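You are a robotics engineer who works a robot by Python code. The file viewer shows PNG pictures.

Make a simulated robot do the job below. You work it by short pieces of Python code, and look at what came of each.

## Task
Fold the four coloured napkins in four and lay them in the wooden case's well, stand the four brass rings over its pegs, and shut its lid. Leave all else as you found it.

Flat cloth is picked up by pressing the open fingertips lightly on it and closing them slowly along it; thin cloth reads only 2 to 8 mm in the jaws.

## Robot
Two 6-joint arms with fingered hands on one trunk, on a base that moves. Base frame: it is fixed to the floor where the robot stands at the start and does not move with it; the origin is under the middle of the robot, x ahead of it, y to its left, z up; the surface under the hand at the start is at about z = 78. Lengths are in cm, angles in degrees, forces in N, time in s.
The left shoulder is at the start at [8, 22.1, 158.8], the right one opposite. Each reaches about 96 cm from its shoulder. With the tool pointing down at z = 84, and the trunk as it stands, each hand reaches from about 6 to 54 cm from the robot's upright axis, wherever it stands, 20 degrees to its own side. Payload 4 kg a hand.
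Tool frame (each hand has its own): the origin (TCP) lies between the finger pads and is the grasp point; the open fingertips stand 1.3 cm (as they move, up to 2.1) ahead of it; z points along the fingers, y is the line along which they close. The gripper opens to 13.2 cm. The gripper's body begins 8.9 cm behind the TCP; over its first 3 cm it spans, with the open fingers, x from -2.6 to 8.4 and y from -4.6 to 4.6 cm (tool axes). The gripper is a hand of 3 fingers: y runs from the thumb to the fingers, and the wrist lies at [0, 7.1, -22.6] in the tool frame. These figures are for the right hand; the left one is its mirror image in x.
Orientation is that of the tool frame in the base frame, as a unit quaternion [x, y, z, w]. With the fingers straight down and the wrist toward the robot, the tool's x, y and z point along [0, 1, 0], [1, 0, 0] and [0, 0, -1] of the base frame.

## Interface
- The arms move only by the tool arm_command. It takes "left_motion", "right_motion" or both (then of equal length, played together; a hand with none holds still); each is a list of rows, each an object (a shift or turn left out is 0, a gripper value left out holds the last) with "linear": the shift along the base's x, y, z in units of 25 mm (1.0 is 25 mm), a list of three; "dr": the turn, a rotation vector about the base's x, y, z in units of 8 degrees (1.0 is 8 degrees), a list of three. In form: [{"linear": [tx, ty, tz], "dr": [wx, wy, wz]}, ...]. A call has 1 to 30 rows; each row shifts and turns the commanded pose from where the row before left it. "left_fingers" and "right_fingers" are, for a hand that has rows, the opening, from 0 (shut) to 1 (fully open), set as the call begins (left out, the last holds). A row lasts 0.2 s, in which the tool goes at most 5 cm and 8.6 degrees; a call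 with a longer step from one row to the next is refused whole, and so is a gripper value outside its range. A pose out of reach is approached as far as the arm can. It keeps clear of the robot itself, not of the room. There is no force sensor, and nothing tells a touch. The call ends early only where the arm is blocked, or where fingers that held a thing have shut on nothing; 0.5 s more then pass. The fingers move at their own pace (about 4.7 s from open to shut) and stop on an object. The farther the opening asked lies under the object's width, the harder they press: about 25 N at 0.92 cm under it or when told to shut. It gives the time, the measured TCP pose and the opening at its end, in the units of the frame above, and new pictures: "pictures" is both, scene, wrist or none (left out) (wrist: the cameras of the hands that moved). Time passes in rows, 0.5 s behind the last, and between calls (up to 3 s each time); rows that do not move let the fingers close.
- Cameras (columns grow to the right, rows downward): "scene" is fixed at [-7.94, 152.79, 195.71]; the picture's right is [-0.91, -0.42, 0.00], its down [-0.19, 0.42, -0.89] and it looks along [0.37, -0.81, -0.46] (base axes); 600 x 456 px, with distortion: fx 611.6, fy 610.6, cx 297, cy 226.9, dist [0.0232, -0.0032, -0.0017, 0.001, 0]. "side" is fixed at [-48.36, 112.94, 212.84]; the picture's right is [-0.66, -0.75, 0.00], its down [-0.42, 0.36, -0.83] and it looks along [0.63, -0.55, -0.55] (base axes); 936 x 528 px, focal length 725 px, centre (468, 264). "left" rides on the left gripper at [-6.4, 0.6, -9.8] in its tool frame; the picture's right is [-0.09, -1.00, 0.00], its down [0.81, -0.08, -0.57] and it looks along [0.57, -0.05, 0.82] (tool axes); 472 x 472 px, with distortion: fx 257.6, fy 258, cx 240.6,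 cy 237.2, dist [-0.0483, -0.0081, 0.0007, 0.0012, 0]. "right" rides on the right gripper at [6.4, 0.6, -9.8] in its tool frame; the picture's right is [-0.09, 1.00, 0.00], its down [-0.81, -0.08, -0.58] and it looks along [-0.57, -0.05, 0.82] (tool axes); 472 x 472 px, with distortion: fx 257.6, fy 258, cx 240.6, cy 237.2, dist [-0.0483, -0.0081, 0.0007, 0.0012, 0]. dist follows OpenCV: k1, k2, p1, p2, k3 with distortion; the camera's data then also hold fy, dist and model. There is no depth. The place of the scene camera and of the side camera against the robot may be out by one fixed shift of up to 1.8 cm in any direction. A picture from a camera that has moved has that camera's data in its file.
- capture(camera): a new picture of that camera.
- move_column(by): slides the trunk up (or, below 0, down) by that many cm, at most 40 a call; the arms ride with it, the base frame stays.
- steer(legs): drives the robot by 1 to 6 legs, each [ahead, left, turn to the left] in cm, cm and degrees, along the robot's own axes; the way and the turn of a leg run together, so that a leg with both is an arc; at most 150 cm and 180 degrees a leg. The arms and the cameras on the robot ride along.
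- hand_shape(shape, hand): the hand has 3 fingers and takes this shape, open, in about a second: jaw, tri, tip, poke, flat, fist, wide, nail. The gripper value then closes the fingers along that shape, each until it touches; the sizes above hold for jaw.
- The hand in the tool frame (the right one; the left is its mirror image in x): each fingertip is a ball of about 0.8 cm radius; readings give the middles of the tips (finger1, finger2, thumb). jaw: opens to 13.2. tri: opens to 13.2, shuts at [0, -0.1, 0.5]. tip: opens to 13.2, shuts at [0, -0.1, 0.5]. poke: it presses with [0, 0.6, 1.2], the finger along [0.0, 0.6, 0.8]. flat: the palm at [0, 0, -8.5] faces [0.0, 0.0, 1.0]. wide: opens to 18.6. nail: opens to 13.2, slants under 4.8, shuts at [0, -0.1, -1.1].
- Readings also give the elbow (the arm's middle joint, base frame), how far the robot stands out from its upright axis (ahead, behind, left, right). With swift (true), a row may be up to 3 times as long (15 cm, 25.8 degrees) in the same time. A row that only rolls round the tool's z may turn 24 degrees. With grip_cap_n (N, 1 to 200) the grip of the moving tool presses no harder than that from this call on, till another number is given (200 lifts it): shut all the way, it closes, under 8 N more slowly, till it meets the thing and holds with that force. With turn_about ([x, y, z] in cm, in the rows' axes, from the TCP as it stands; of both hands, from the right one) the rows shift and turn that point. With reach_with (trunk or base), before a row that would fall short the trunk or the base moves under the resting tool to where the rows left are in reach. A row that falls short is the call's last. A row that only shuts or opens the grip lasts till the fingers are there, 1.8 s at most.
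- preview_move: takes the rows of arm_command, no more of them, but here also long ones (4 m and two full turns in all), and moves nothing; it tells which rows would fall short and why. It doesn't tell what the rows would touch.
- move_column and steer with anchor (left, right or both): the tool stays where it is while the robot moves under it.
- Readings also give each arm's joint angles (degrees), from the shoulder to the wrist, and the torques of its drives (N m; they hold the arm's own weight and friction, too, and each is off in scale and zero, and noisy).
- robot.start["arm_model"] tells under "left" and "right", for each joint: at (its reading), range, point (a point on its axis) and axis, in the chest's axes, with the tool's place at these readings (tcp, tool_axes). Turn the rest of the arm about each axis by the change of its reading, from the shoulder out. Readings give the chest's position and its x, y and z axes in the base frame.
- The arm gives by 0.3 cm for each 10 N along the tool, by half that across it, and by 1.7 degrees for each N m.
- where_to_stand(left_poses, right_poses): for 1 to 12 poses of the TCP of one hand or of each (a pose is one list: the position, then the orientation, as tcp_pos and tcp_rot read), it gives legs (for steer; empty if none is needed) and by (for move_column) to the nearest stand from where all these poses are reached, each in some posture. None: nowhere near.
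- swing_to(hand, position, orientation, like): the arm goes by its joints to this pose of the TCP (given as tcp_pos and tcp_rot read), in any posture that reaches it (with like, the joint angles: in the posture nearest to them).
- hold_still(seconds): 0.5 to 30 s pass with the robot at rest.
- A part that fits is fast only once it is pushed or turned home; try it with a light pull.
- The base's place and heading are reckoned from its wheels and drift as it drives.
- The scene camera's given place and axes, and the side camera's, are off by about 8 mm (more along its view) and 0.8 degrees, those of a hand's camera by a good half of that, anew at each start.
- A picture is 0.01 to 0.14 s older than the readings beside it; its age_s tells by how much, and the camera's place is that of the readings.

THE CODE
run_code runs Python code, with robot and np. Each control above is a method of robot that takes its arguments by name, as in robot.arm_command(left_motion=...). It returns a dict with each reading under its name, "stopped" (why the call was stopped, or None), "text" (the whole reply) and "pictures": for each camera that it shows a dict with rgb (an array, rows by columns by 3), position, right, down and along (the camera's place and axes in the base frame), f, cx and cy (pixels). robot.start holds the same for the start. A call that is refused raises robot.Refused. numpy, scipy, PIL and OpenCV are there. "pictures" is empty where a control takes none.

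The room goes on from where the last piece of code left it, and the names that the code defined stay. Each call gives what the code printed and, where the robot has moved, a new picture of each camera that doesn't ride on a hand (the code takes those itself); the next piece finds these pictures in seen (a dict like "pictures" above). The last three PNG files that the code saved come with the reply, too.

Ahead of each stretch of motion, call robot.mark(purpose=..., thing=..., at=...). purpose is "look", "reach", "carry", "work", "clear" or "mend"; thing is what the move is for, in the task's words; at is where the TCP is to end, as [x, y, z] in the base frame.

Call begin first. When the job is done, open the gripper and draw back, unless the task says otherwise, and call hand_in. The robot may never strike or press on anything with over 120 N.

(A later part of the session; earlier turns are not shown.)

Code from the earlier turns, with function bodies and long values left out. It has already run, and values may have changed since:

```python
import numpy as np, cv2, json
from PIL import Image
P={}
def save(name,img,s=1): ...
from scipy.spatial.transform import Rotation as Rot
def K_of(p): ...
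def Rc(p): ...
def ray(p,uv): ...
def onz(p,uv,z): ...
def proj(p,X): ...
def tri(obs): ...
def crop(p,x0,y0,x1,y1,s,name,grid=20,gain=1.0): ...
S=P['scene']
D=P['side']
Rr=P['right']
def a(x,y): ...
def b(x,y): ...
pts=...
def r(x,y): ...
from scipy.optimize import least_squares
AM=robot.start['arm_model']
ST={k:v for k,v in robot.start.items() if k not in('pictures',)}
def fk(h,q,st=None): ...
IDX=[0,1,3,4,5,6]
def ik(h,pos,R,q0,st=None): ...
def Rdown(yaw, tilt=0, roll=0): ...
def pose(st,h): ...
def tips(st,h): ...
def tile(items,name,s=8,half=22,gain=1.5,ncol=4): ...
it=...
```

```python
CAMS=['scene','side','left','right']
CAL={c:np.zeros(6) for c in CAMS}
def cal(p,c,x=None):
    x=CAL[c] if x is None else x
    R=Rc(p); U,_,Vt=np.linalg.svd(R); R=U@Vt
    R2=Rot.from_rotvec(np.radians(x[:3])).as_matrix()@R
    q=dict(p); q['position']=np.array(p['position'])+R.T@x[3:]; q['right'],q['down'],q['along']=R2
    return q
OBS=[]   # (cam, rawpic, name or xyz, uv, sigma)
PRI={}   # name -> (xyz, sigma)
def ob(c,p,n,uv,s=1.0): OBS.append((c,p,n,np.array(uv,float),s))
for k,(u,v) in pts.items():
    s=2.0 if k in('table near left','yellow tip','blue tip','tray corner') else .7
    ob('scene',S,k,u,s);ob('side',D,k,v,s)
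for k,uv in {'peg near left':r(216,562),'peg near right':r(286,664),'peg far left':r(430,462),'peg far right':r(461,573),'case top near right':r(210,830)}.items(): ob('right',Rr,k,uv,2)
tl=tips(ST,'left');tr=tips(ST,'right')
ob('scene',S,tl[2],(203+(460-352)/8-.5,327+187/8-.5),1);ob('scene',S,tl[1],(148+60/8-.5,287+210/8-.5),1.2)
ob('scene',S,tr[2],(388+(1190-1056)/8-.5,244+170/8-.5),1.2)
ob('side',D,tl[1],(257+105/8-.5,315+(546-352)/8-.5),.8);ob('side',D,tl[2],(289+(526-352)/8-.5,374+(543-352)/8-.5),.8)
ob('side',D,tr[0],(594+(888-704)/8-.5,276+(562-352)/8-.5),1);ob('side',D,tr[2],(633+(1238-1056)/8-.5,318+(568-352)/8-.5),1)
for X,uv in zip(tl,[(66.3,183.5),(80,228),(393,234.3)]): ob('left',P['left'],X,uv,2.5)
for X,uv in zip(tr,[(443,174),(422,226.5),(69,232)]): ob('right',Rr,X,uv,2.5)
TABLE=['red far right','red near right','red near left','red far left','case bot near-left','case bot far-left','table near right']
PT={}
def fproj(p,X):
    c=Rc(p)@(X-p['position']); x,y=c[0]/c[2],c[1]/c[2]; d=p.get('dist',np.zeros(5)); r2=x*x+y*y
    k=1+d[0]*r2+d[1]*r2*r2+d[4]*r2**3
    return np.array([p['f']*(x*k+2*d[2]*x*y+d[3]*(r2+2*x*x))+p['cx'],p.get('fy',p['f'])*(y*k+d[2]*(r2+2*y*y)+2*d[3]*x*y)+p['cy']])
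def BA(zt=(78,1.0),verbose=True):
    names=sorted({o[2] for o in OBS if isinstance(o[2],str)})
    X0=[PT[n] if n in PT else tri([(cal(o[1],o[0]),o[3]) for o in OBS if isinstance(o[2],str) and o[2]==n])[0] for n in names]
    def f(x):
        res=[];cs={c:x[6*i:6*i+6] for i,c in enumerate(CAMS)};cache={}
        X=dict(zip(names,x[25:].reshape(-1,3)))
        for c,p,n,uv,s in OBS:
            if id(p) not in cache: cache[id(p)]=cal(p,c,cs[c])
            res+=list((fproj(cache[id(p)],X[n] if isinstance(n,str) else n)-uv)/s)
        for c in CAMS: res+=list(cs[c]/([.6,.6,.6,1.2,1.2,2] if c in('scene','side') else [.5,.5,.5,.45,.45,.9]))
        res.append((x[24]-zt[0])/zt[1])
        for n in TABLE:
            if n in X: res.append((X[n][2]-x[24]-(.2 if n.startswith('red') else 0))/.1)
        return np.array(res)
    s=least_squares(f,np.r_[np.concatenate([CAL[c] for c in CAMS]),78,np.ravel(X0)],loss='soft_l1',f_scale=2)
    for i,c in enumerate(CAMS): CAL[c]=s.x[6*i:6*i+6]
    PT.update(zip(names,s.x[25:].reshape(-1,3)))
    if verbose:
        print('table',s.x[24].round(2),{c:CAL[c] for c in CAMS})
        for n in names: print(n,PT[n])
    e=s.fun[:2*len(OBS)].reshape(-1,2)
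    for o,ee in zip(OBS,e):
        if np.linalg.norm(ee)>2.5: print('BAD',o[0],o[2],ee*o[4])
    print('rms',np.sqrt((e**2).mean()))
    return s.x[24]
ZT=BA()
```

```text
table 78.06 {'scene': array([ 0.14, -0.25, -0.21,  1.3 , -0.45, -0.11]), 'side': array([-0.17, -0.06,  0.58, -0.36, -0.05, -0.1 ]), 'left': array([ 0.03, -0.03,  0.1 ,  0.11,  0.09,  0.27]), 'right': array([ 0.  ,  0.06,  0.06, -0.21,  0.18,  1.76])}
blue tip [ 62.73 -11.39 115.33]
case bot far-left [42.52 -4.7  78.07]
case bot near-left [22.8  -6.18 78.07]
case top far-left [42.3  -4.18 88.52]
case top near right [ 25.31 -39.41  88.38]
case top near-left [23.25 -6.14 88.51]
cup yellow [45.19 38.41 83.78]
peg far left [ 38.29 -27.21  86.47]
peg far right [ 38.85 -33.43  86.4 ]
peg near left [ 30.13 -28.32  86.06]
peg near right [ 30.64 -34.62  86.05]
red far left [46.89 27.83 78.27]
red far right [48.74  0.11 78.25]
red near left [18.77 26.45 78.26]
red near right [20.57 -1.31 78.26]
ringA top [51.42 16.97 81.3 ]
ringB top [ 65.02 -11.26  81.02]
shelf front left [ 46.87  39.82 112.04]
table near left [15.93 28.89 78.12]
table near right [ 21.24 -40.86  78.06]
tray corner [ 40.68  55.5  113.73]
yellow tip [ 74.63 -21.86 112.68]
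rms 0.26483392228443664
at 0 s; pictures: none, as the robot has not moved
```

```python
from scipy.interpolate import PchipInterpolator
from scipy.spatial.transform import Slerp
CMD={h:pose(ST,h) for h in('left','right')}
LOG=[]
def upd(res):
    global ST
    ST={k:v for k,v in res.items() if k!='pictures'}; LOG.append(ST)
def plan(wp,v=3.5,w=7.0,n=None,ease=True):
    # wp: {hand:[(pos,R),...]} equal number of waypoints for both hands
    hs=list(wp); W={h:[CMD[h]]+[(np.array(p,float),R) for p,R in wp[h]] for h in hs}
    m=len(W[hs[0]])
    d=np.array([max(max(np.linalg.norm(W[h][i+1][0]-W[h][i][0])/v,np.degrees(Rot.from_matrix(W[h][i+1][1]@W[h][i][1].T).magnitude())/w,1e-3) for h in hs) for i in range(m-1)])
    s=np.r_[0,np.cumsum(d)]
    N=n or max(1,int(np.ceil(s[-1]*(1.15 if ease else 1)+(.5 if ease else 0))))
    while True:
        st=np.ones(N)
        if ease and N>=4: st[0]=st[-1]=.5
        if ease and N>=8: st[0]=st[-1]=.35; st[1]=st[-2]=.75
        u=np.cumsum(st)/st.sum()*s[-1]; u[-1]=s[-1]; u=np.clip(u,0,s[-1])
        out={};ok=True
        for h in hs:
            pp=PchipInterpolator(s,np.array([x[0] for x in W[h]]))(u)
            RR=Slerp(s,Rot.from_matrix([x[1] for x in W[h]]))(u).as_matrix()
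            out[h]=list(zip(pp,RR))
            pr=CMD[h]
            for x in out[h]:
                if np.linalg.norm(x[0]-pr[0])>4.9 or np.degrees(Rot.from_matrix(x[1]@pr[1].T).magnitude())>8.4: ok=False
                pr=x
        if ok: return out
        N+=1
def rows(h,path):
    pr=CMD[h];o=[]
    for p,R in path:
        o.append({'linear':[float(x) for x in (p-pr[0])/2.5],'dr':[float(x) for x in np.degrees(Rot.from_matrix(R@pr[1].T).as_rotvec())/8]});pr=(p,R)
    return o
def show(hs=('left','right')):
    for h in hs:
        T,R=pose(ST,h)
        print(h,'pos',T,'err',T-CMD[h][0],'rot err',np.degrees(Rot.from_matrix(R@CMD[h][1].T).as_rotvec()),'w',ST[h+'_gripper_width'],'q',ST[h+'_joint angles'],'tq',ST[h+'_joint torques'])
    print('t',ST['time'],'stopped',ST['stopped'],'chest',ST['chest position'])
def run(path,L=None,R=None,quiet=False,**kw):
    N=len(next(iter(path.values())))
    for i in range(0,N,30):
        a={h+'_motion':rows(h,path[h][i:i+30]) for h in path}
        if L is not None: a['left_fingers']=float(np.clip(L/13.2,0,1))
        if R is not None: a['right_fingers']=float(np.clip(R/13.2,0,1))
        res=robot.arm_command(**a,**kw); upd(res)
        for h in path: CMD[h]=path[h][i:i+30][-1]
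        if res['stopped']:
            print('STOPPED',res['text'])
            for h in path: CMD[h]=pose(ST,h)
            break
    if not quiet: show(list(path))
    return res
def go(wp,L=None,R=None,v=3.5,w=7.0,n=None,ease=True,**kw): return run(plan(wp,v,w,n,ease),L,R,**kw)
def prev(path):
    a={h+'_motion':rows(h,path[h][:30]) for h in path}
    print(robot.preview_move(**a)['text'])
# obstacles as boxes in the furniture frame (turned 4 deg)
TH=np.radians(4.0);RF=np.array([[np.cos(TH),-np.sin(TH),0],[np.sin(TH),np.cos(TH),0],[0,0,1]])
def toF(X): return np.array(X)@RF
for n in PT: print(n,toF(PT[n]))
BOX={'shelf':([49.3,-60,110],[80,36.6,112.2]),'tray':([44,52,107],[80,150,114]),'lid':([42,-41.5,88],[47,-7,109.5]),'case':([22.2,-41.5,78],[42.4,-7.3,88.6]),'cups':([18,31,78],[75,90,86]),'wall':([79,-100,0],[90,200,300])}
def body(h,q,wd=4,st=None):
    T,R,pp=fk(h,q,st); sg=1 if h=='right' else -1
    tp=lambda v:T+R@np.array(v,float)
    e=wd/2+.8
    return [('upper',pp[2],pp[3],6),('fore',pp[3],pp[4],6.5),('fore2',pp[4],pp[5],4.6),('wrist',pp[5],pp[5],5.2),('flange',pp[5],tp([0,0,-12.5]),4.3),('cam',tp([6.4*sg,.6,-9.8]),tp([5*sg,.6,-12]),2.2),
      ('f1',tp([1.2,e,.5]),tp([1.2,e/2+3,-5.5]),1.1),('f2',tp([-1.2,e,.5]),tp([-1.2,e/2+3,-5.5]),1.1),('th',tp([0,-e,.5]),tp([0,-e/2-3,-5.5]),1.1)]
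def clear(path,wd=4,st=None,skip=(),q0=None):
    BB={}
    for h in path:
        q=(q0 or {}).get(h,(st or ST)[h+'_joint angles']);best={};worst=0;BB[h]=[];qs=[]
        for i,(p,R) in enumerate(path[h]):
            q,e=ik(h,p,R,q,st);worst=max(worst,e);B=body(h,q,wd,st);BB[h].append(B);qs.append(q)
            for nm,A,Bq,rad in B:
                X=toF(np.linspace(A,Bq,8))
                for bn,(lo,hi) in BOX.items():
                    if bn in skip: continue
                    dd=np.linalg.norm(np.maximum(0,np.maximum(np.array(lo)-X,X-np.array(hi))),axis=1).min()-rad
                    if dd<best.get(bn,(4,))[0]: best[bn]=(round(float(dd),1),nm,i)
        qs=np.array(qs)
        print(h,len(path[h]),'rows ikerr',round(worst,2),'qend',q.round(0),'maxdq',np.abs(np.diff(qs,axis=0)).max().round(0) if len(qs)>1 else 0,best)
    if len(BB)==2:
        m=(99,)
        for i,(B1,B2) in enumerate(zip(BB['left'],BB['right'])):
            for n1,a1,b1,r1 in B1:
                for n2,a2,b2,r2 in B2:
                    dd=np.linalg.norm(np.linspace(a1,b1,6)[:,None]-np.linspace(a2,b2,6)[None],axis=2).min()-r1-r2
                    if dd<m[0]: m=(round(float(dd),1),n1,n2,i)
        print('between arms',m)
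pa=plan({'left':[((38,52,121),Rdown(3.6,22,8)),((28,34,108),Rdown(3.6,12))],'right':[((33,-15,98),Rdown(0,22)),((27,-4,100),Rdown(3.6,12))]})
clear(pa,wd=12);prev(pa)
```

```text
blue tip [ 61.78 -15.73 115.33]
case bot far-left [42.09 -7.65 78.07]
case bot near-left [22.32 -7.75 78.07]
case top far-left [41.91 -7.12 88.52]
case top near right [ 22.5  -41.07  88.38]
case top near-left [22.77 -7.75 88.51]
cup yellow [47.76 35.16 83.78]
peg far left [ 36.3  -29.81  86.47]
peg far right [ 36.42 -36.06  86.4 ]
peg near left [ 28.08 -30.35  86.06]
peg near right [ 28.15 -36.67  86.05]
red far left [48.72 24.49 78.27]
red far right [48.63 -3.29 78.25]
red near left [20.57 25.07 78.26]
red near right [20.43 -2.74 78.26]
ringA top [52.48 13.34 81.3 ]
ringB top [ 64.07 -15.77  81.02]
shelf front left [ 49.54  36.45 112.04]
table near left [17.91 27.71 78.12]
table near right [ 18.33 -42.24  78.06]
tray corner [ 44.45  52.53 113.73]
yellow tip [ 72.92 -27.01 112.68]
left 16 rows ikerr 10.95 qend [  34.  -29.    0.  132.  -14. -115.  -36.] maxdq 8.0 {'tray': (-1.1, 'th', 3)}
right 16 rows ikerr 2.21 qend [ -42.  -18.    0.  115.   19. -115.   44.] maxdq 4.0 {'lid': (-0.6, 'f1', 0), 'case': (1.4, 'th', 0)}
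between arms (20.8, 'fore', 'cam', 15)
left hand would fall short: row 1, 2, 3, 4, 5, 6, 7, 8, 9, 10, 11, 12, 13 (row 1: joint 5 at its end (1 is at the shoulder); short by 1.1 cm and 1.0 degrees; no clear posture reaches the last pose from here; it does with the base 20.0 cm ahead and 0.0 to the left; it does with the tool turned by [22.0, -20.0, 4.0] degrees about the base axes; with reach_with the robot looks for a place from which the rows are in reach)
right hand would fall short: row 11, 12, 13, 15 (row 11: joint 5 at its end (1 is at the shoulder); short by 1.7 cm and 2.0 degrees; no clear posture reaches the last pose from here; it does with the base 10.0 cm ahead and 0.0 to the left; it does with the tool turned by [11.0, -10.0, 2.0] degrees about the base axes; with reach_with the robot looks for a place from which the rows are in reach)
left fingertips at the last pose, as now bent (base frame): [[35.3, 33.1, 109.2], [35.1, 35.5, 109.2], [20.6, 33.4, 106.2]]
right fingertips at the last pose, as now bent (base frame): [[34.1, -2.4, 101.1], [34.3, -4.8, 101.1], [19.6, -4.5, 98.1]]
at 0 s; pictures: scene, side
```

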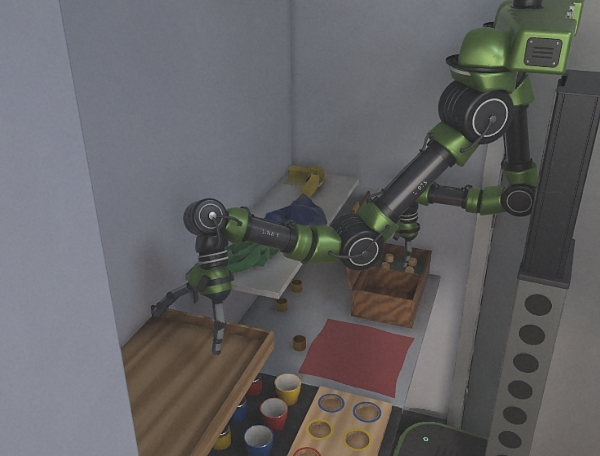

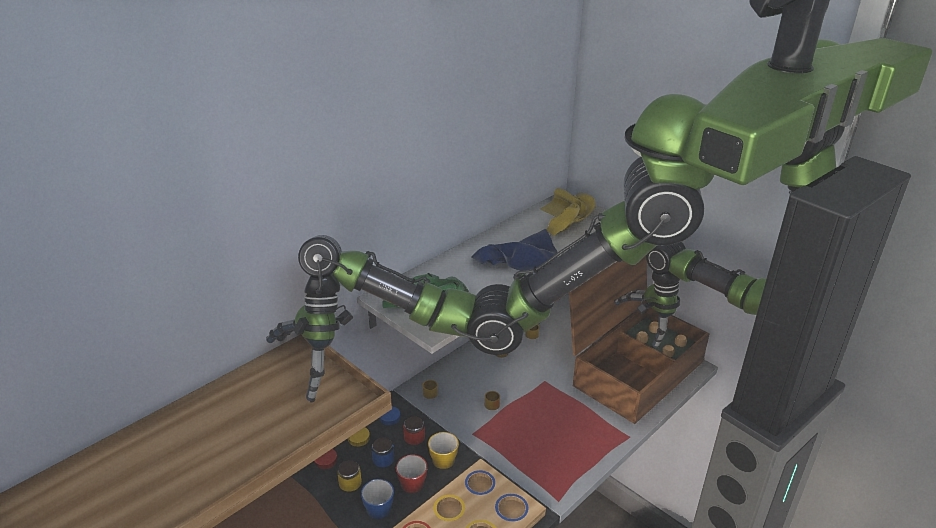

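```python
pa=plan({'left':[((40,54,124),Rdown(3.6,48,8)),((28,32,102),Rdown(3.6,24))],'right':[((33,-15,98),Rdown(0,26)),((27,-2,98),Rdown(3.6,20))]})
clear(pa,wd=11)
a_={h+'_motion':rows(h,pa[h]) for h in pa}
pv=robot.preview_move(**a_);print(pv['text'])
PICS=[]
def look(cs=CAMS):
    d={c:robot.capture(camera=c)['pictures'][c] for c in cs}; d['st']=ST; PICS.append(d); print('pic set',len(PICS)-1); return d
if 'short' not in pv['text']:
    robot.mark(purpose='reach',thing='red napkin, near corners',at=[22,1,79.5])
    run(pa,L=7,R=7)
    d=look();print(ST['left_fingertips'],ST['right_fingertips'])
    save('l.png',d['left']['rgb'],2);save('r.png',d['right']['rgb'],2)
    crop(d['side'],340,170,740,520,3.4,'b.png',gain=1.4)
```

```text
left 19 rows ikerr 5.42 qend [  29.  -28.    0.  127.   -7. -113.  -28.] maxdq 10.0 {'tray': (1.3, 'th', 4)}
right 19 rows ikerr 0.0 qend [ -48.  -17.    0.  113.   15. -110.   48.] maxdq 3.0 {'lid': (-0.1, 'f1', 0), 'case': (1.6, 'th', 0)}
between arms (17.2, 'cam', 'cam', 18)
left hand would fall short: row 1, 2, 3, 4, 5, 6, 7, 8, 9, 10, 11, 12, 13 (row 1: joint 5 at its end (1 is at the shoulder); short by 1.2 cm and 1.0 degrees; no clear posture reaches the last pose from here; it does with the base 0.0 cm ahead and 10.0 to the left; it does with the tool turned by [14.0, 1.0, 6.0] degrees about the base axes; with reach_with the robot looks for a place from which the rows are in reach)
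left fingertips at the last pose, as now bent (base frame): [[34.9, 31.1, 104.7], [34.8, 33.5, 104.7], [21.2, 31.4, 98.7]]
right fingertips at the last pose, as now bent (base frame): [[33.9, -0.4, 100.1], [34.1, -2.8, 100.1], [20.0, -2.5, 95.1]]
at 0 s; pictures: scene, side
```

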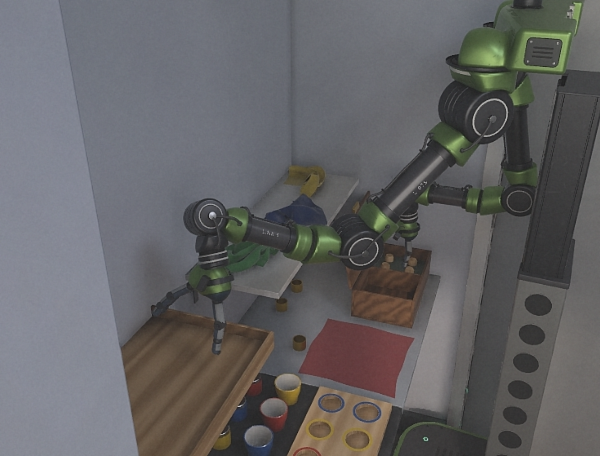

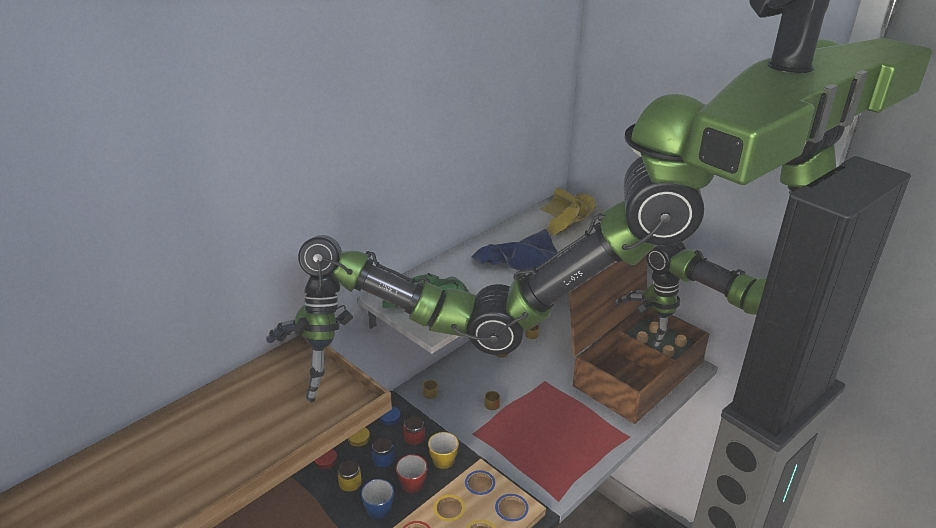

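```python
def jwp(h,qs,k=5):
    qs=np.array([ST[h+'_joint angles']]+list(qs),float)
    u=np.linspace(0,len(qs)-1,k*(len(qs)-1)+1)[1:]
    Q=PchipInterpolator(np.arange(len(qs)),qs)(u)
    return [(T,Rot.from_matrix(R).as_matrix()) for T,R,_ in [fk(h,q) for q in Q]]
q1,e=ik('left',np.array([36,52,123.]),Rdown(25,50,0),ST['left_joint angles']);print(q1,e)
q2,e=ik('left',np.array([28,30,100.]),Rdown(3.6,24,0),q1);print(q2,e)
wl=jwp('left',[q1,q2],4);wl[-1]=(np.array([28,30,100.]),Rdown(3.6,24,0))
pl=plan({'left':wl})
pr=plan({'right':[((33,-15,98),Rdown(0,26)),((27,-2,98),Rdown(3.6,20))]},n=len(pl['left']))
pa={**pl,**pr}
print(np.array([p for p,R in pl['left']]).round(0).tolist())
clear(pa,wd=11)
pv=robot.preview_move(**{h+'_motion':rows(h,pa[h]) for h in pa});print(pv['text'])
if 'short' not in pv['text']:
    robot.mark(purpose='reach',thing='red napkin, near corners',at=[22,1,79.5])
    run(pa,L=7,R=7)
    d=look();print(ST['left_fingertips'],ST['right_fingertips'])
    save('l.png',d['left']['rgb'],2);save('r.png',d['right']['rgb'],2)
    crop(d['side'],340,170,740,520,3.4,'b.png',gain=1.4)
```

```text
[  56.18   -7.78    0.    136.88    6.58 -115.    -27.33] 3.4782909374058373
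[  24.12  -29.98    0.    124.84   -5.89 -109.79  -21.79] 1.4454608159405704e-12
[[52.0, 69.0, 120.0], [51.0, 68.0, 120.0], [49.0, 68.0, 120.0], [46.0, 67.0, 121.0], [44.0, 65.0, 122.0], [42.0, 62.0, 123.0], [41.0, 60.0, 123.0], [39.0, 57.0, 124.0], [38.0, 54.0, 123.0], [36.0, 52.0, 121.0], [35.0, 50.0, 119.0], [34.0, 48.0, 117.0], [34.0, 45.0, 115.0], [34.0, 43.0, 113.0], [33.0, 40.0, 111.0], [33.0, 38.0, 109.0], [32.0, 36.0, 107.0], [31.0, 34.0, 105.0], [30.0, 32.0, 103.0], [29.0, 31.0, 101.0], [28.0, 30.0, 100.0]]
left 21 rows ikerr 0.33 qend [  24.  -30.    0.  125.   -6. -110.  -22.] maxdq 9.0 {'tray': (1.3, 'th', 2)}
right 21 rows ikerr 0.0 qend [ -48.  -17.    0.  113.   15. -110.   48.] maxdq 3.0 {'lid': (-0.1, 'f1', 0), 'case': (1.6, 'th', 0)}
between arms (14.9, 'cam', 'cam', 20)
left hand would fall short: row 17, 18, 19, 20, 21 (row 17: the arm would meet the robot's body; short by 0.7 cm and 1.0 degrees; no clear posture reaches the last pose from here; it does with the base 7.1 cm ahead and 7.1 to the left; it does with the tool turned by [14.0, 1.0, 6.0] degrees about the base axes; with reach_with the robot looks for a place from which the rows are in reach)
left fingertips at the last pose, as now bent (base frame): [[34.9, 29.1, 102.7], [34.7, 31.5, 102.7], [21.2, 29.5, 96.7]]
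right fingertips at the last pose, as now bent (base frame): [[33.9, -0.4, 100.1], [34.1, -2.8, 100.1], [20.0, -2.5, 95.1]]
at 0 s; pictures: scene, side
```

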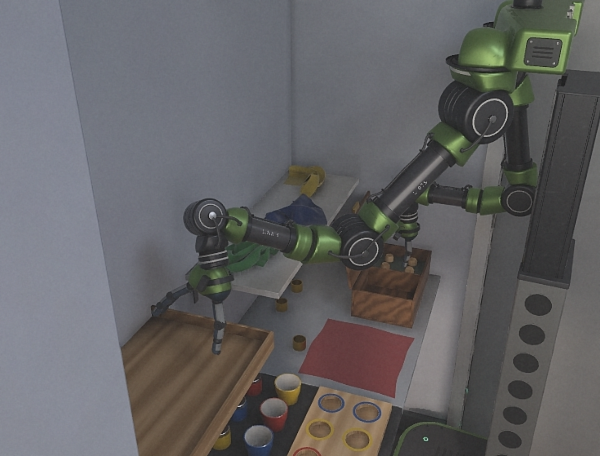

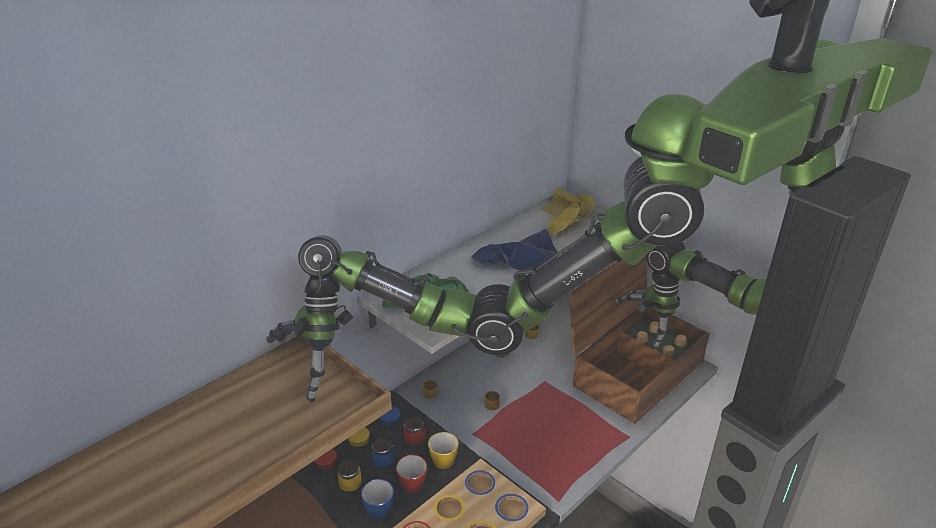

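```python
q1=np.array([53,-3,0,130,0,-112,-32.])
q1b,e=ik('left',np.array([37,38,109.]),Rdown(12,34,0),q1);print(q1b,e,fk('left',q1)[0])
q2,e=ik('left',np.array([29,25,96.]),Rdown(3.6,18,0),q1);print(q2,e)
wl=jwp('left',[q1,q1b,q2],3);wl[-1]=(np.array([29,25,96.]),Rdown(3.6,18,0))
pl=plan({'left':wl})
pr=plan({'right':[((33,-15,98),Rdown(0,26)),((27,-3,97),Rdown(3.6,20))]},n=len(pl['left']))
pa={**pl,**pr}
print(np.array([p for p,R in pl['left']]).round(0).tolist())
clear(pa,wd=11)
pv=robot.preview_move(**{h+'_motion':rows(h,pa[h]) for h in pa});print(pv['text'])
if 'short' not in pv['text']:
    robot.mark(purpose='reach',thing='red napkin, near corners',at=[22,1,79.5])
    run(pa,L=7,R=7)
    d=look();print(ST['left_fingertips'],ST['right_fingertips'])
    save('l.png',d['left']['rgb'],2);save('r.png',d['right']['rgb'],2)
    crop(d['side'],340,170,740,520,3.4,'b.png',gain=1.4)
```

```text
[  33.13  -17.18    0.    128.53   -2.23 -115.    -22.02] 1.2439113785712377 [ 38.63  54.74 119.57]
[   7.94  -26.34    0.    116.3    -1.75 -111.89   -4.68] 1.5725986287821352e-11
[[52.0, 69.0, 120.0], [51.0, 68.0, 120.0], [48.0, 67.0, 120.0], [46.0, 65.0, 120.0], [44.0, 63.0, 120.0], [43.0, 60.0, 121.0], [41.0, 58.0, 121.0], [39.0, 55.0, 120.0], [38.0, 53.0, 118.0], [37.0, 51.0, 116.0], [37.0, 49.0, 114.0], [37.0, 46.0, 112.0], [37.0, 43.0, 111.0], [37.0, 40.0, 109.0], [37.0, 37.0, 108.0], [36.0, 35.0, 106.0], [35.0, 33.0, 104.0], [34.0, 30.0, 102.0], [33.0, 29.0, 100.0], [31.0, 27.0, 98.0], [30.0, 26.0, 97.0], [29.0, 25.0, 96.0]]
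left 22 rows ikerr 0.01 qend [   8.  -26.    0.  116.   -2. -112.   -5.] maxdq 9.0 {'tray': (0.3, 'th', 3), 'shelf': (3.0, 'f2', 13)}
right 22 rows ikerr 0.0 qend [ -47.  -18.    0.  112.   14. -108.   46.] maxdq 3.0 {'lid': (-0.1, 'f1', 0), 'case': (1.6, 'th', 0)}
between arms (11.2, 'cam', 'cam', 21)
every row is in reach
left fingertips at the last pose, as now bent (base frame): [[36.1, 24.1, 98.0], [36.0, 26.5, 98.0], [21.9, 24.5, 93.4]]
right fingertips at the last pose, as now bent (base frame): [[33.9, -1.4, 99.1], [34.1, -3.8, 99.1], [20.0, -3.5, 94.1]]
left pos [28.93 24.91 96.13] err [-0.07 -0.09  0.13] rot err [ 0.06 -0.07  0.18] w 6.95 q [7.6, -26.7, 0.0, 116.8, -1.7, -111.9, -4.3] tq [0.22, -0.82, 0.72, 7.47, -0.05, -0.2, 0.22]
right pos [26.96 -3.02 97.02] err [-0.04 -0.02  0.02] rot err [ 0.02 -0.04  0.02] w 6.98 q [-46.8, -18.6, 0.0, 112.7, 14.2, -108.4, 46.0] tq [1.46, 2.0, -0.54, 8.43, 0.37, -0.14, -0.05]
t 5.0 stopped None chest [0.08, 0.02, 158.74]
pic set 0
[[-1.2, 4.33, 0.49], [1.21, 4.23, 0.52], [-0.02, -4.45, 0.42]] [[1.27, 4.34, 0.51], [-1.19, 4.27, 0.46], [0.03, -4.36, 0.36]]
at 5 s; pictures: scene, side, l.png, r.png, b.png
```

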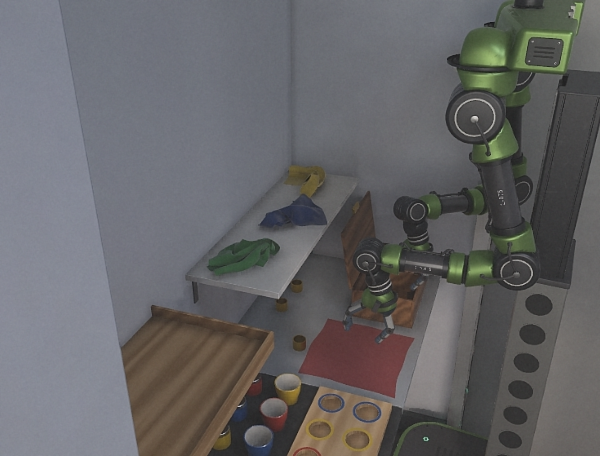

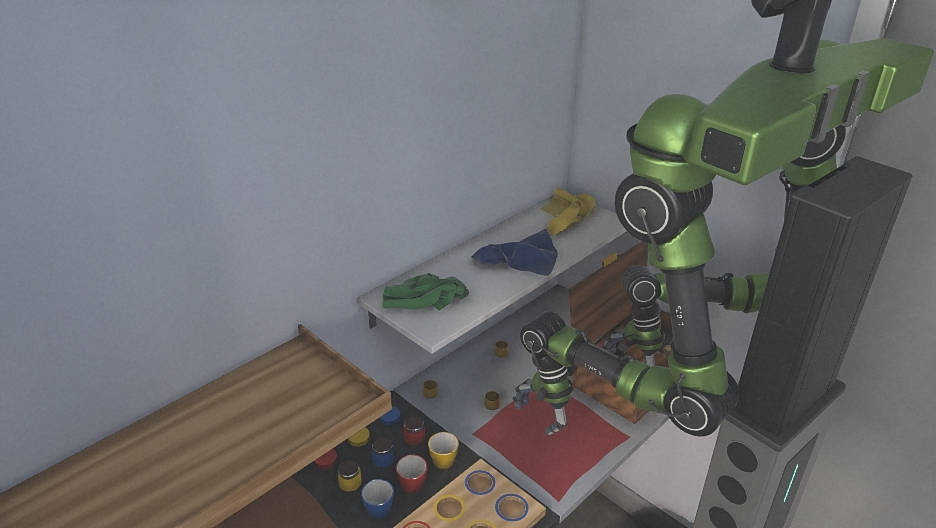

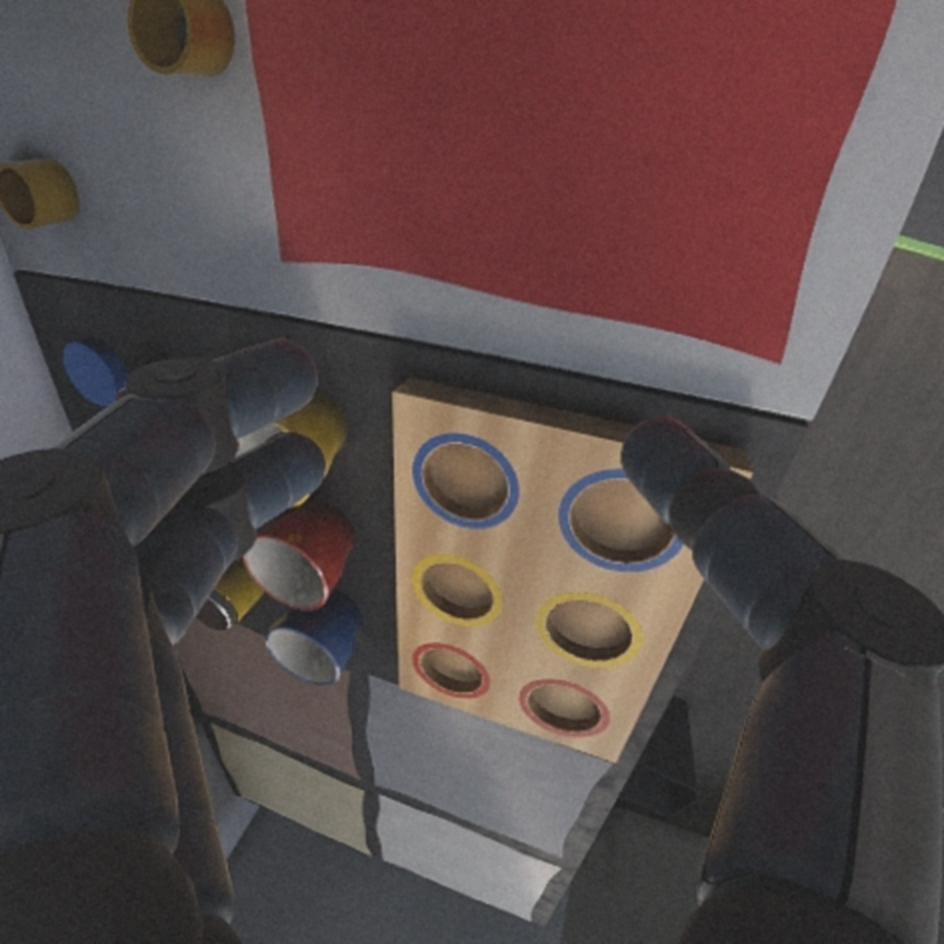

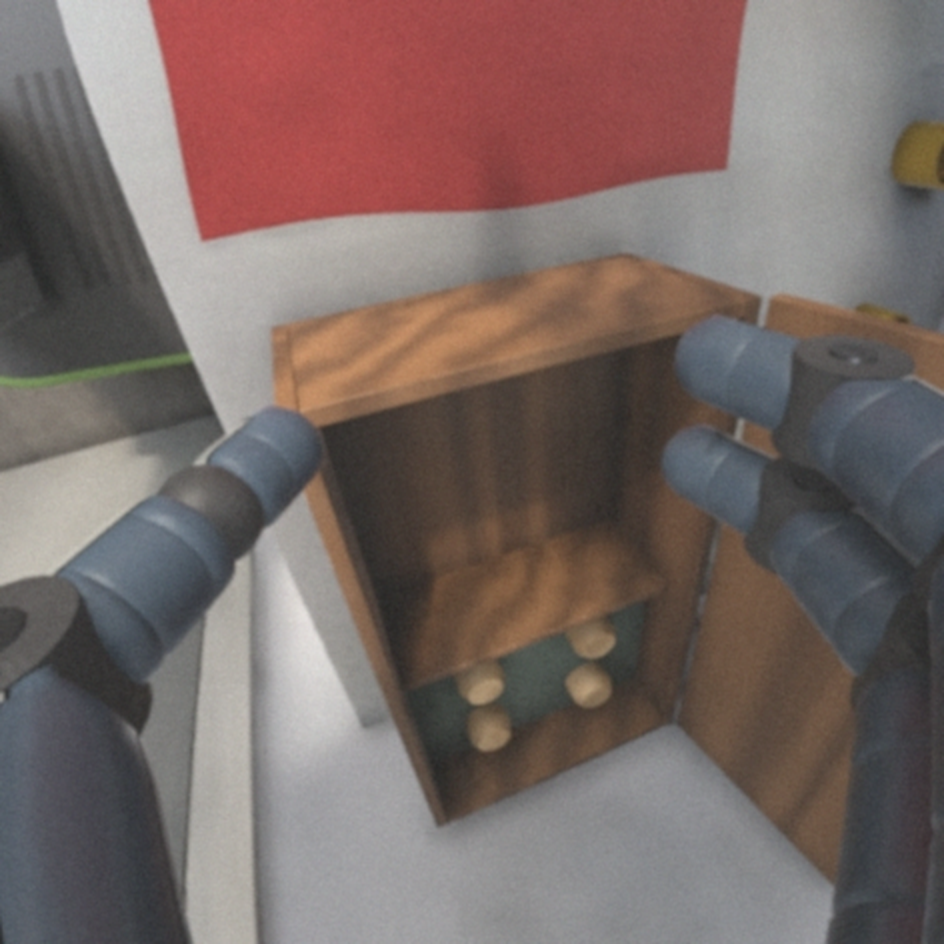

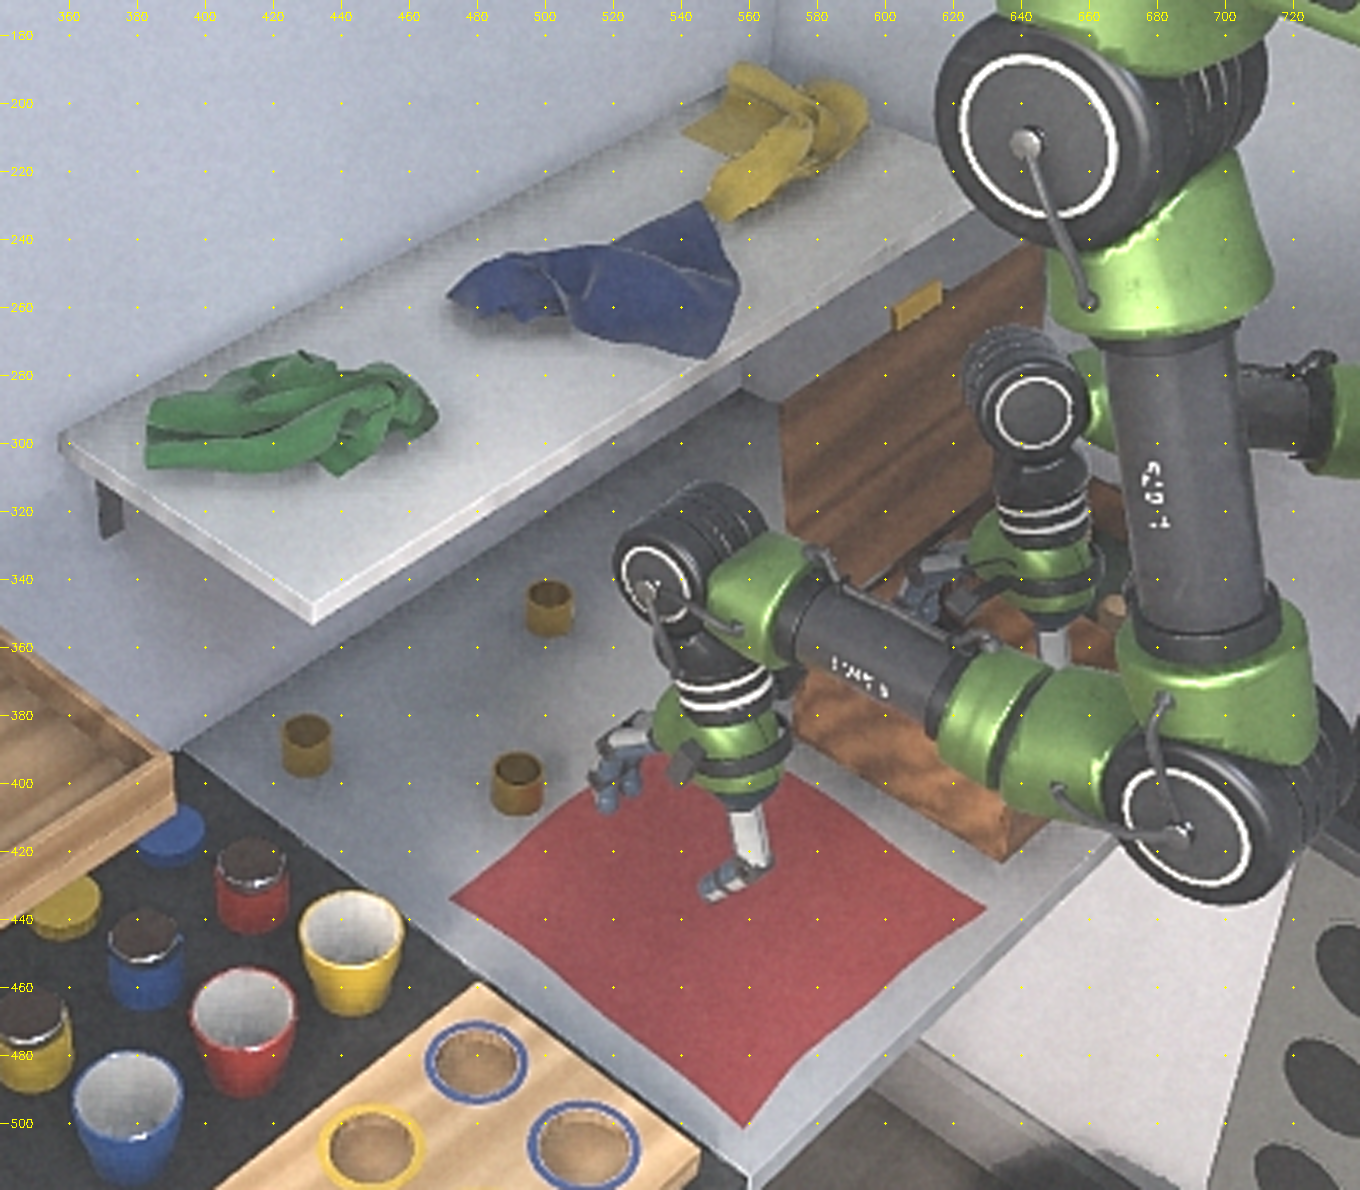

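```python
d=PICS[0]
for n,uv in {'red far left':r(281,261),'red near left':r(782,364),'table near left':r(812,421),'board far':r(393,390),'hole blue far':r(465,480),'hole yellow far':r(457,590),'ringA top':r(157,32)}.items(): ob('left',d['left'],n,uv,1.0)
for n,uv in {'board far':b(478,984),'hole blue far':b(476,1062),'hole yellow far':b(371,1147)}.items(): ob('side',D,n,uv,.7)
for n,uv in {'board far':a(490,1064),'hole blue far':a(546,1139)}.items(): ob('scene',S,n,uv,.7)
for n,uv in {'red near right':r(202,241),'red far right':r(728,169),'case bot near-left':r(273,328),'case bot far-left':r(627,254),'case top near right':r(439,827),'table near right':r(363,727),
  'peg near left':r(484,690),'peg near right':r(491,736),'peg far left':r(596,643),'peg far right':r(594,693),'case top far-left':r(759,296)}.items(): ob('right',d['right'],n,uv,1.2)
for X,uv in zip(tips(ST,'left'),[r(279,379),r(293,463),r(661,459)]): ob('left',d['left'],X,uv,2.5)
for X,uv in zip(tips(ST,'right'),[r(720,360),r(699,461),r(280,450)]): ob('right',d['right'],X,uv,2.5)
ZT=BA()
def stack(c,n=6):
    ps=[robot.capture(camera=c)['pictures'][c] for i in range(n)]
    p=dict(ps[0]);p['rgb']=np.mean([q['rgb'] for q in ps],axis=0).round().astype(np.uint8);return p
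S1=stack('scene');D1=stack('side')
crop(S1,195,155,345,285,8,'a.png',gain=1.8,grid=10)
crop(D1,370,180,610,320,6,'b.png',gain=1.8,grid=10)
```

```text
table 78.19 {'scene': array([ 0.22, -0.23, -0.11,  1.34, -0.68, -0.19]), 'side': array([-0.12, -0.01,  0.59, -0.22, -0.19, -0.26]), 'left': array([ 0.03,  0.03, -0.02,  0.13,  0.11,  0.23]), 'right': array([ 0.31, -0.19,  0.08, -0.24,  0.14,  1.74])}
blue tip [ 62.78 -11.43 115.26]
board far [38.12 33.08 80.46]
case bot far-left [42.38 -4.19 78.25]
case bot near-left [22.57 -5.72 78.25]
case top far-left [42.1  -3.91 88.62]
case top near right [ 25.3  -39.38  88.5 ]
case top near-left [23.19 -6.09 88.56]
cup yellow [45.07 38.51 83.85]
hole blue far [32.89 37.7  80.57]
hole yellow far [32.13 47.49 80.63]
peg far left [ 38.42 -27.56  86.1 ]
peg far right [ 38.99 -33.9   86.04]
peg near left [ 30.12 -28.44  86.02]
peg near right [ 30.61 -34.8   85.92]
red far left [46.83 27.96 78.4 ]
red far right [48.63  0.19 78.36]
red near left [18.66 26.5  78.37]
red near right [20.5  -1.33 78.35]
ringA top [51.11 17.37 81.6 ]
ringB top [ 64.97 -11.18  80.99]
shelf front left [ 46.82  39.86 112.07]
table near left [15.91 28.94 78.11]
table near right [ 21.22 -40.69  78.17]
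tray corner [ 40.6   55.55 113.79]
yellow tip [ 74.71 -21.91 112.58]
rms 0.40252227846315247
at 5 s; pictures: a.png, b.png
```

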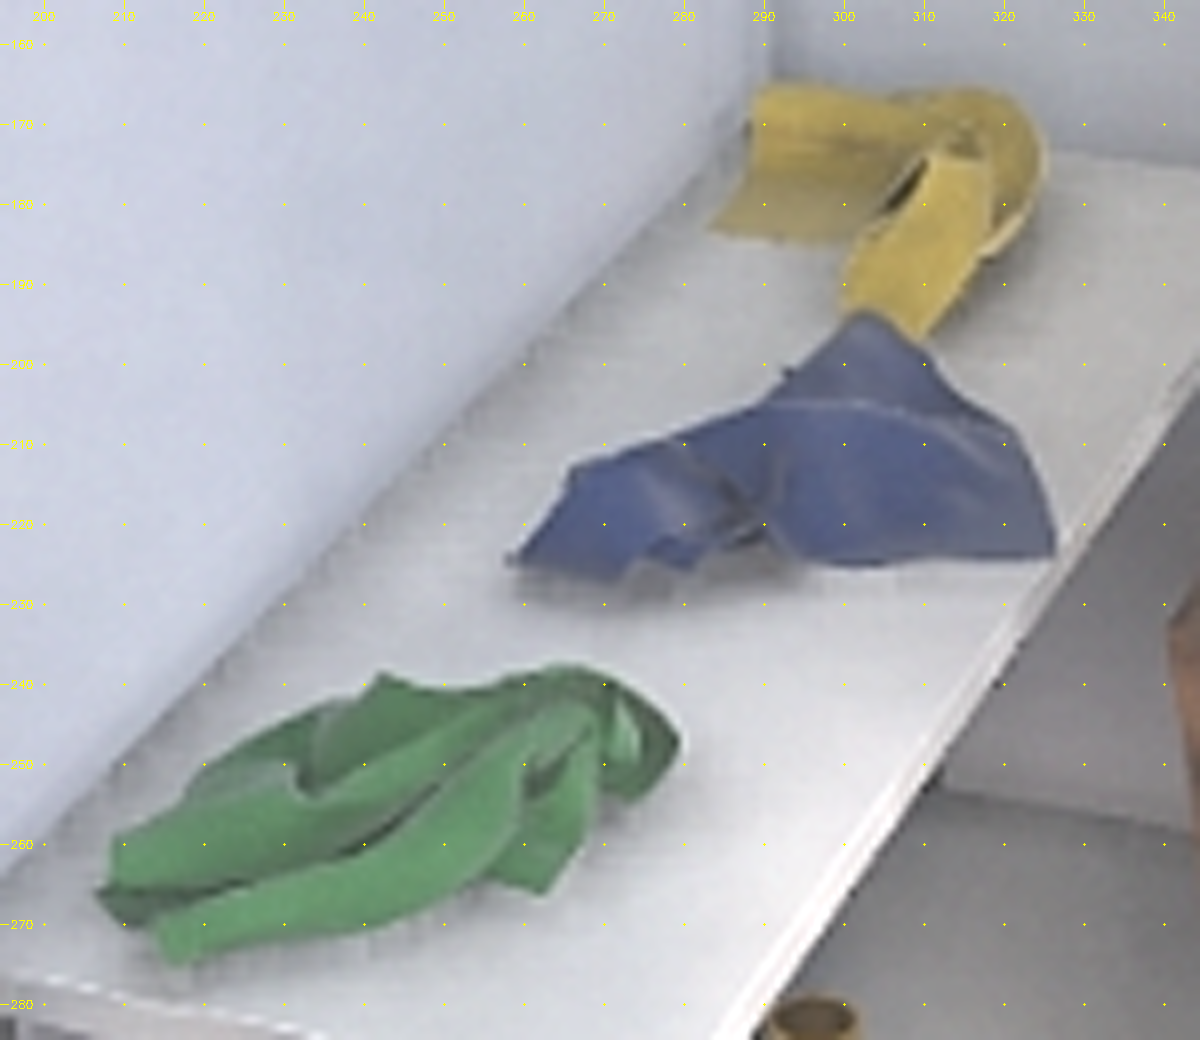

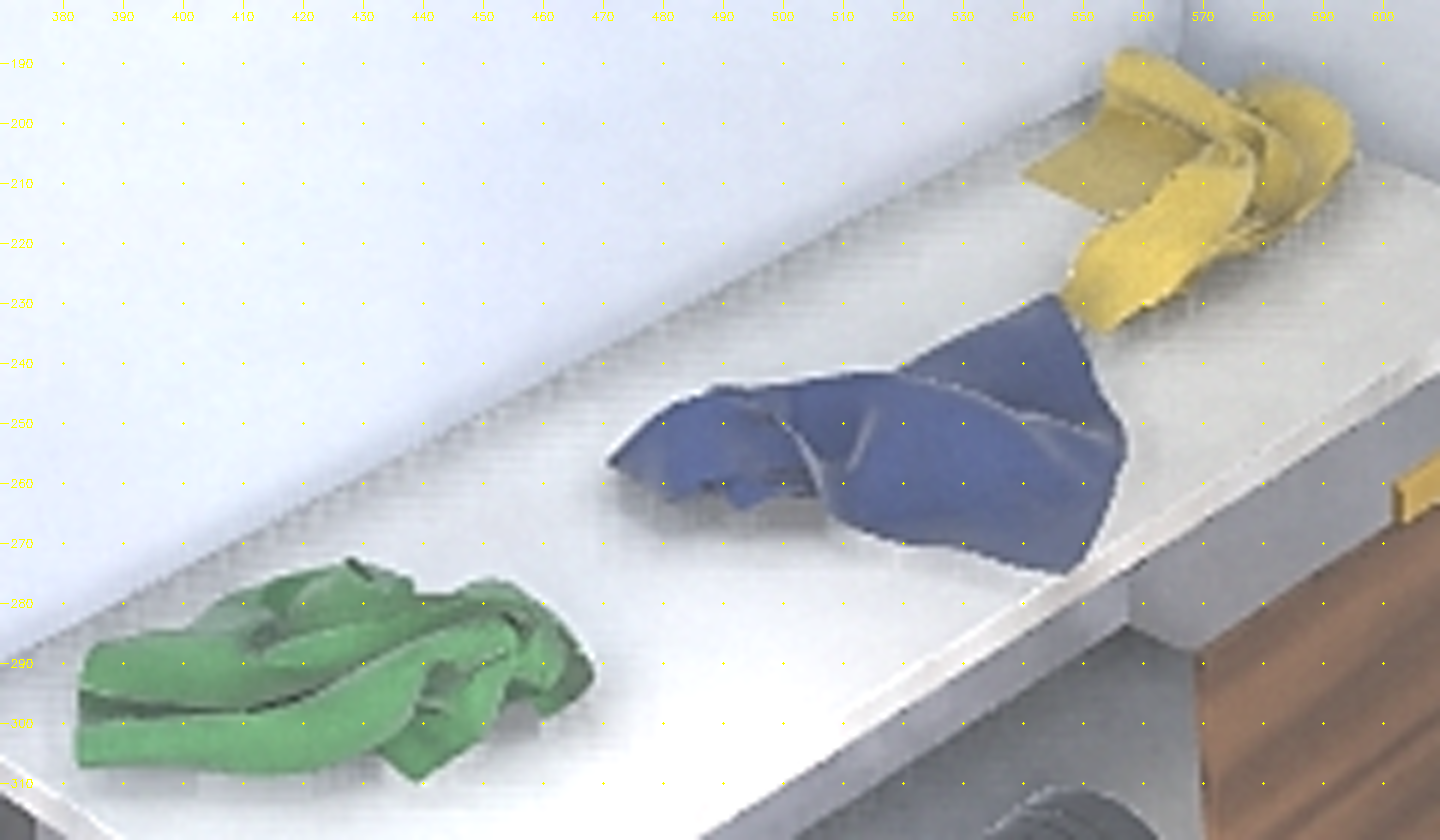

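```python
def body(h,q,wd=4,st=None):
    T,R,pp=fk(h,q,st); sg=1 if h=='right' else -1
    tp=lambda v:T+R@np.array(v,float)
    e=wd/2+.8; k=min(7.5,4.6+wd*.3)
    return [('upper',pp[2],pp[3],6),('fore',pp[3],pp[4],6.5),('fore2',pp[4],pp[5],4.6),('wrist',pp[5],pp[5],5.2),('flange',pp[5],tp([0,0,-12.5]),4.5),('cam',tp([6.4*sg,.6,-9.8]),tp([5*sg,.6,-12]),2.2),
      ('f1',tp([1.2,e,.5]),tp([1.2,k,-4.5]),1.0),('f2',tp([-1.2,e,.5]),tp([-1.2,k,-4.5]),1.0),('th',tp([0,-e,.5]),tp([0,-k,-4.5]),1.0),('fb',tp([0,k,-4.5]),tp([0,3,-11]),2),('tb',tp([0,-k,-4.5]),tp([0,-3,-11]),1.4)]
ex=np.array([np.cos(np.radians(3.6)),np.sin(np.radians(3.6)),0]);ey=np.array([-ex[1],ex[0],0]);ez=np.array([0,0,1.])
gl=PT['red near left']+ex*3.2-ey*2.2; gr=PT['red near right']+ex*3.1+ey*2.2
gl[2]=gr[2]=79.5
R0=Rdown(3.6)
pa=plan({'left':[(gl+ez*3,R0)],'right':[(gr+ez*3,R0)]})
clear(pa,wd=4)
def ok(pa):
    t=robot.preview_move(**{h+'_motion':rows(h,pa[h][:30]) for h in pa})['text']
    if 'every row is in reach' not in t: print(t); return False
    return True
if ok(pa):
    run(pa,L=3.2,R=3.2)
    d=look();print(ST['left_fingertips'],ST['right_fingertips'])
def ov(p,X,name,s=2,gain=1.2,box=None):
    im=np.clip(p['rgb']*float(gain),0,255).astype(np.uint8); x0,y0=0,0
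    if box: x0,y0,x1,y1=box; im=im[y0:y1,x0:x1]
    im=cv2.resize(im,None,fx=s,fy=s,interpolation=cv2.INTER_CUBIC)
    if len(X):
        for i,m in enumerate(proj(p,X)):
            c=(int((m[0]-x0+.5)*s),int((m[1]-y0+.5)*s))
            if abs(c[0])<1e4 and abs(c[1])<1e4: cv2.drawMarker(im,c,(0,255,255),cv2.MARKER_CROSS,8,1);cv2.putText(im,str(i),(c[0]+4,c[1]-4),0,.4,(0,255,255),1)
    if name: Image.fromarray(im).save(name)
    return im
for h,n in(('left','red near left'),('right','red near right')):
    tp=tips(ST,h);t2=tp.copy();t2[:,2]=78.3
    ov(cal(d[h],h),np.r_[tp,t2,[PT[n]]],h[0]+'.png')
```

```text
left 6 rows ikerr 0.0 qend [   8.  -19.    0.   85.   -3. -107.   -4.] maxdq 7.0 {}
right 6 rows ikerr 0.0 qend [-46.  -2.   0.  71.  26. -99.  40.] maxdq 10.0 {'case': (2.5, 'f2', 2)}
between arms (6.3, 'cam', 'cam', 5)
left pos [21.96 24.41 82.59] err [-0.03 -0.1   0.09] rot err [ 0.01 -0.16  0.13] w 3.28 q [7.4, -19.4, 0.0, 86.3, -2.6, -106.7, -3.6] tq [-0.08, 0.72, 0.67, 6.51, -0.1, -0.55, 0.23]
right pos [23.41  1.01 82.56] err [-0.05 -0.05  0.06] rot err [-0.32 -0.01 -0.04] w 3.24 q [-46.5, -2.7, 0.0, 71.4, 26.1, -99.3, 40.1] tq [1.31, 5.0, -0.43, 7.24, 0.49, -0.32, -0.07]
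t 6.8 stopped None chest [0.12, 0.06, 158.74]
pic set 1
[[-1.27, 2.45, 0.55], [1.18, 2.42, 0.48], [0.02, -2.56, 0.49]] [[1.16, 2.26, 0.45], [-1.27, 2.31, 0.51], [0.04, -2.46, 0.35]]
at 7 s; pictures: scene, side, l.png, r.png
```

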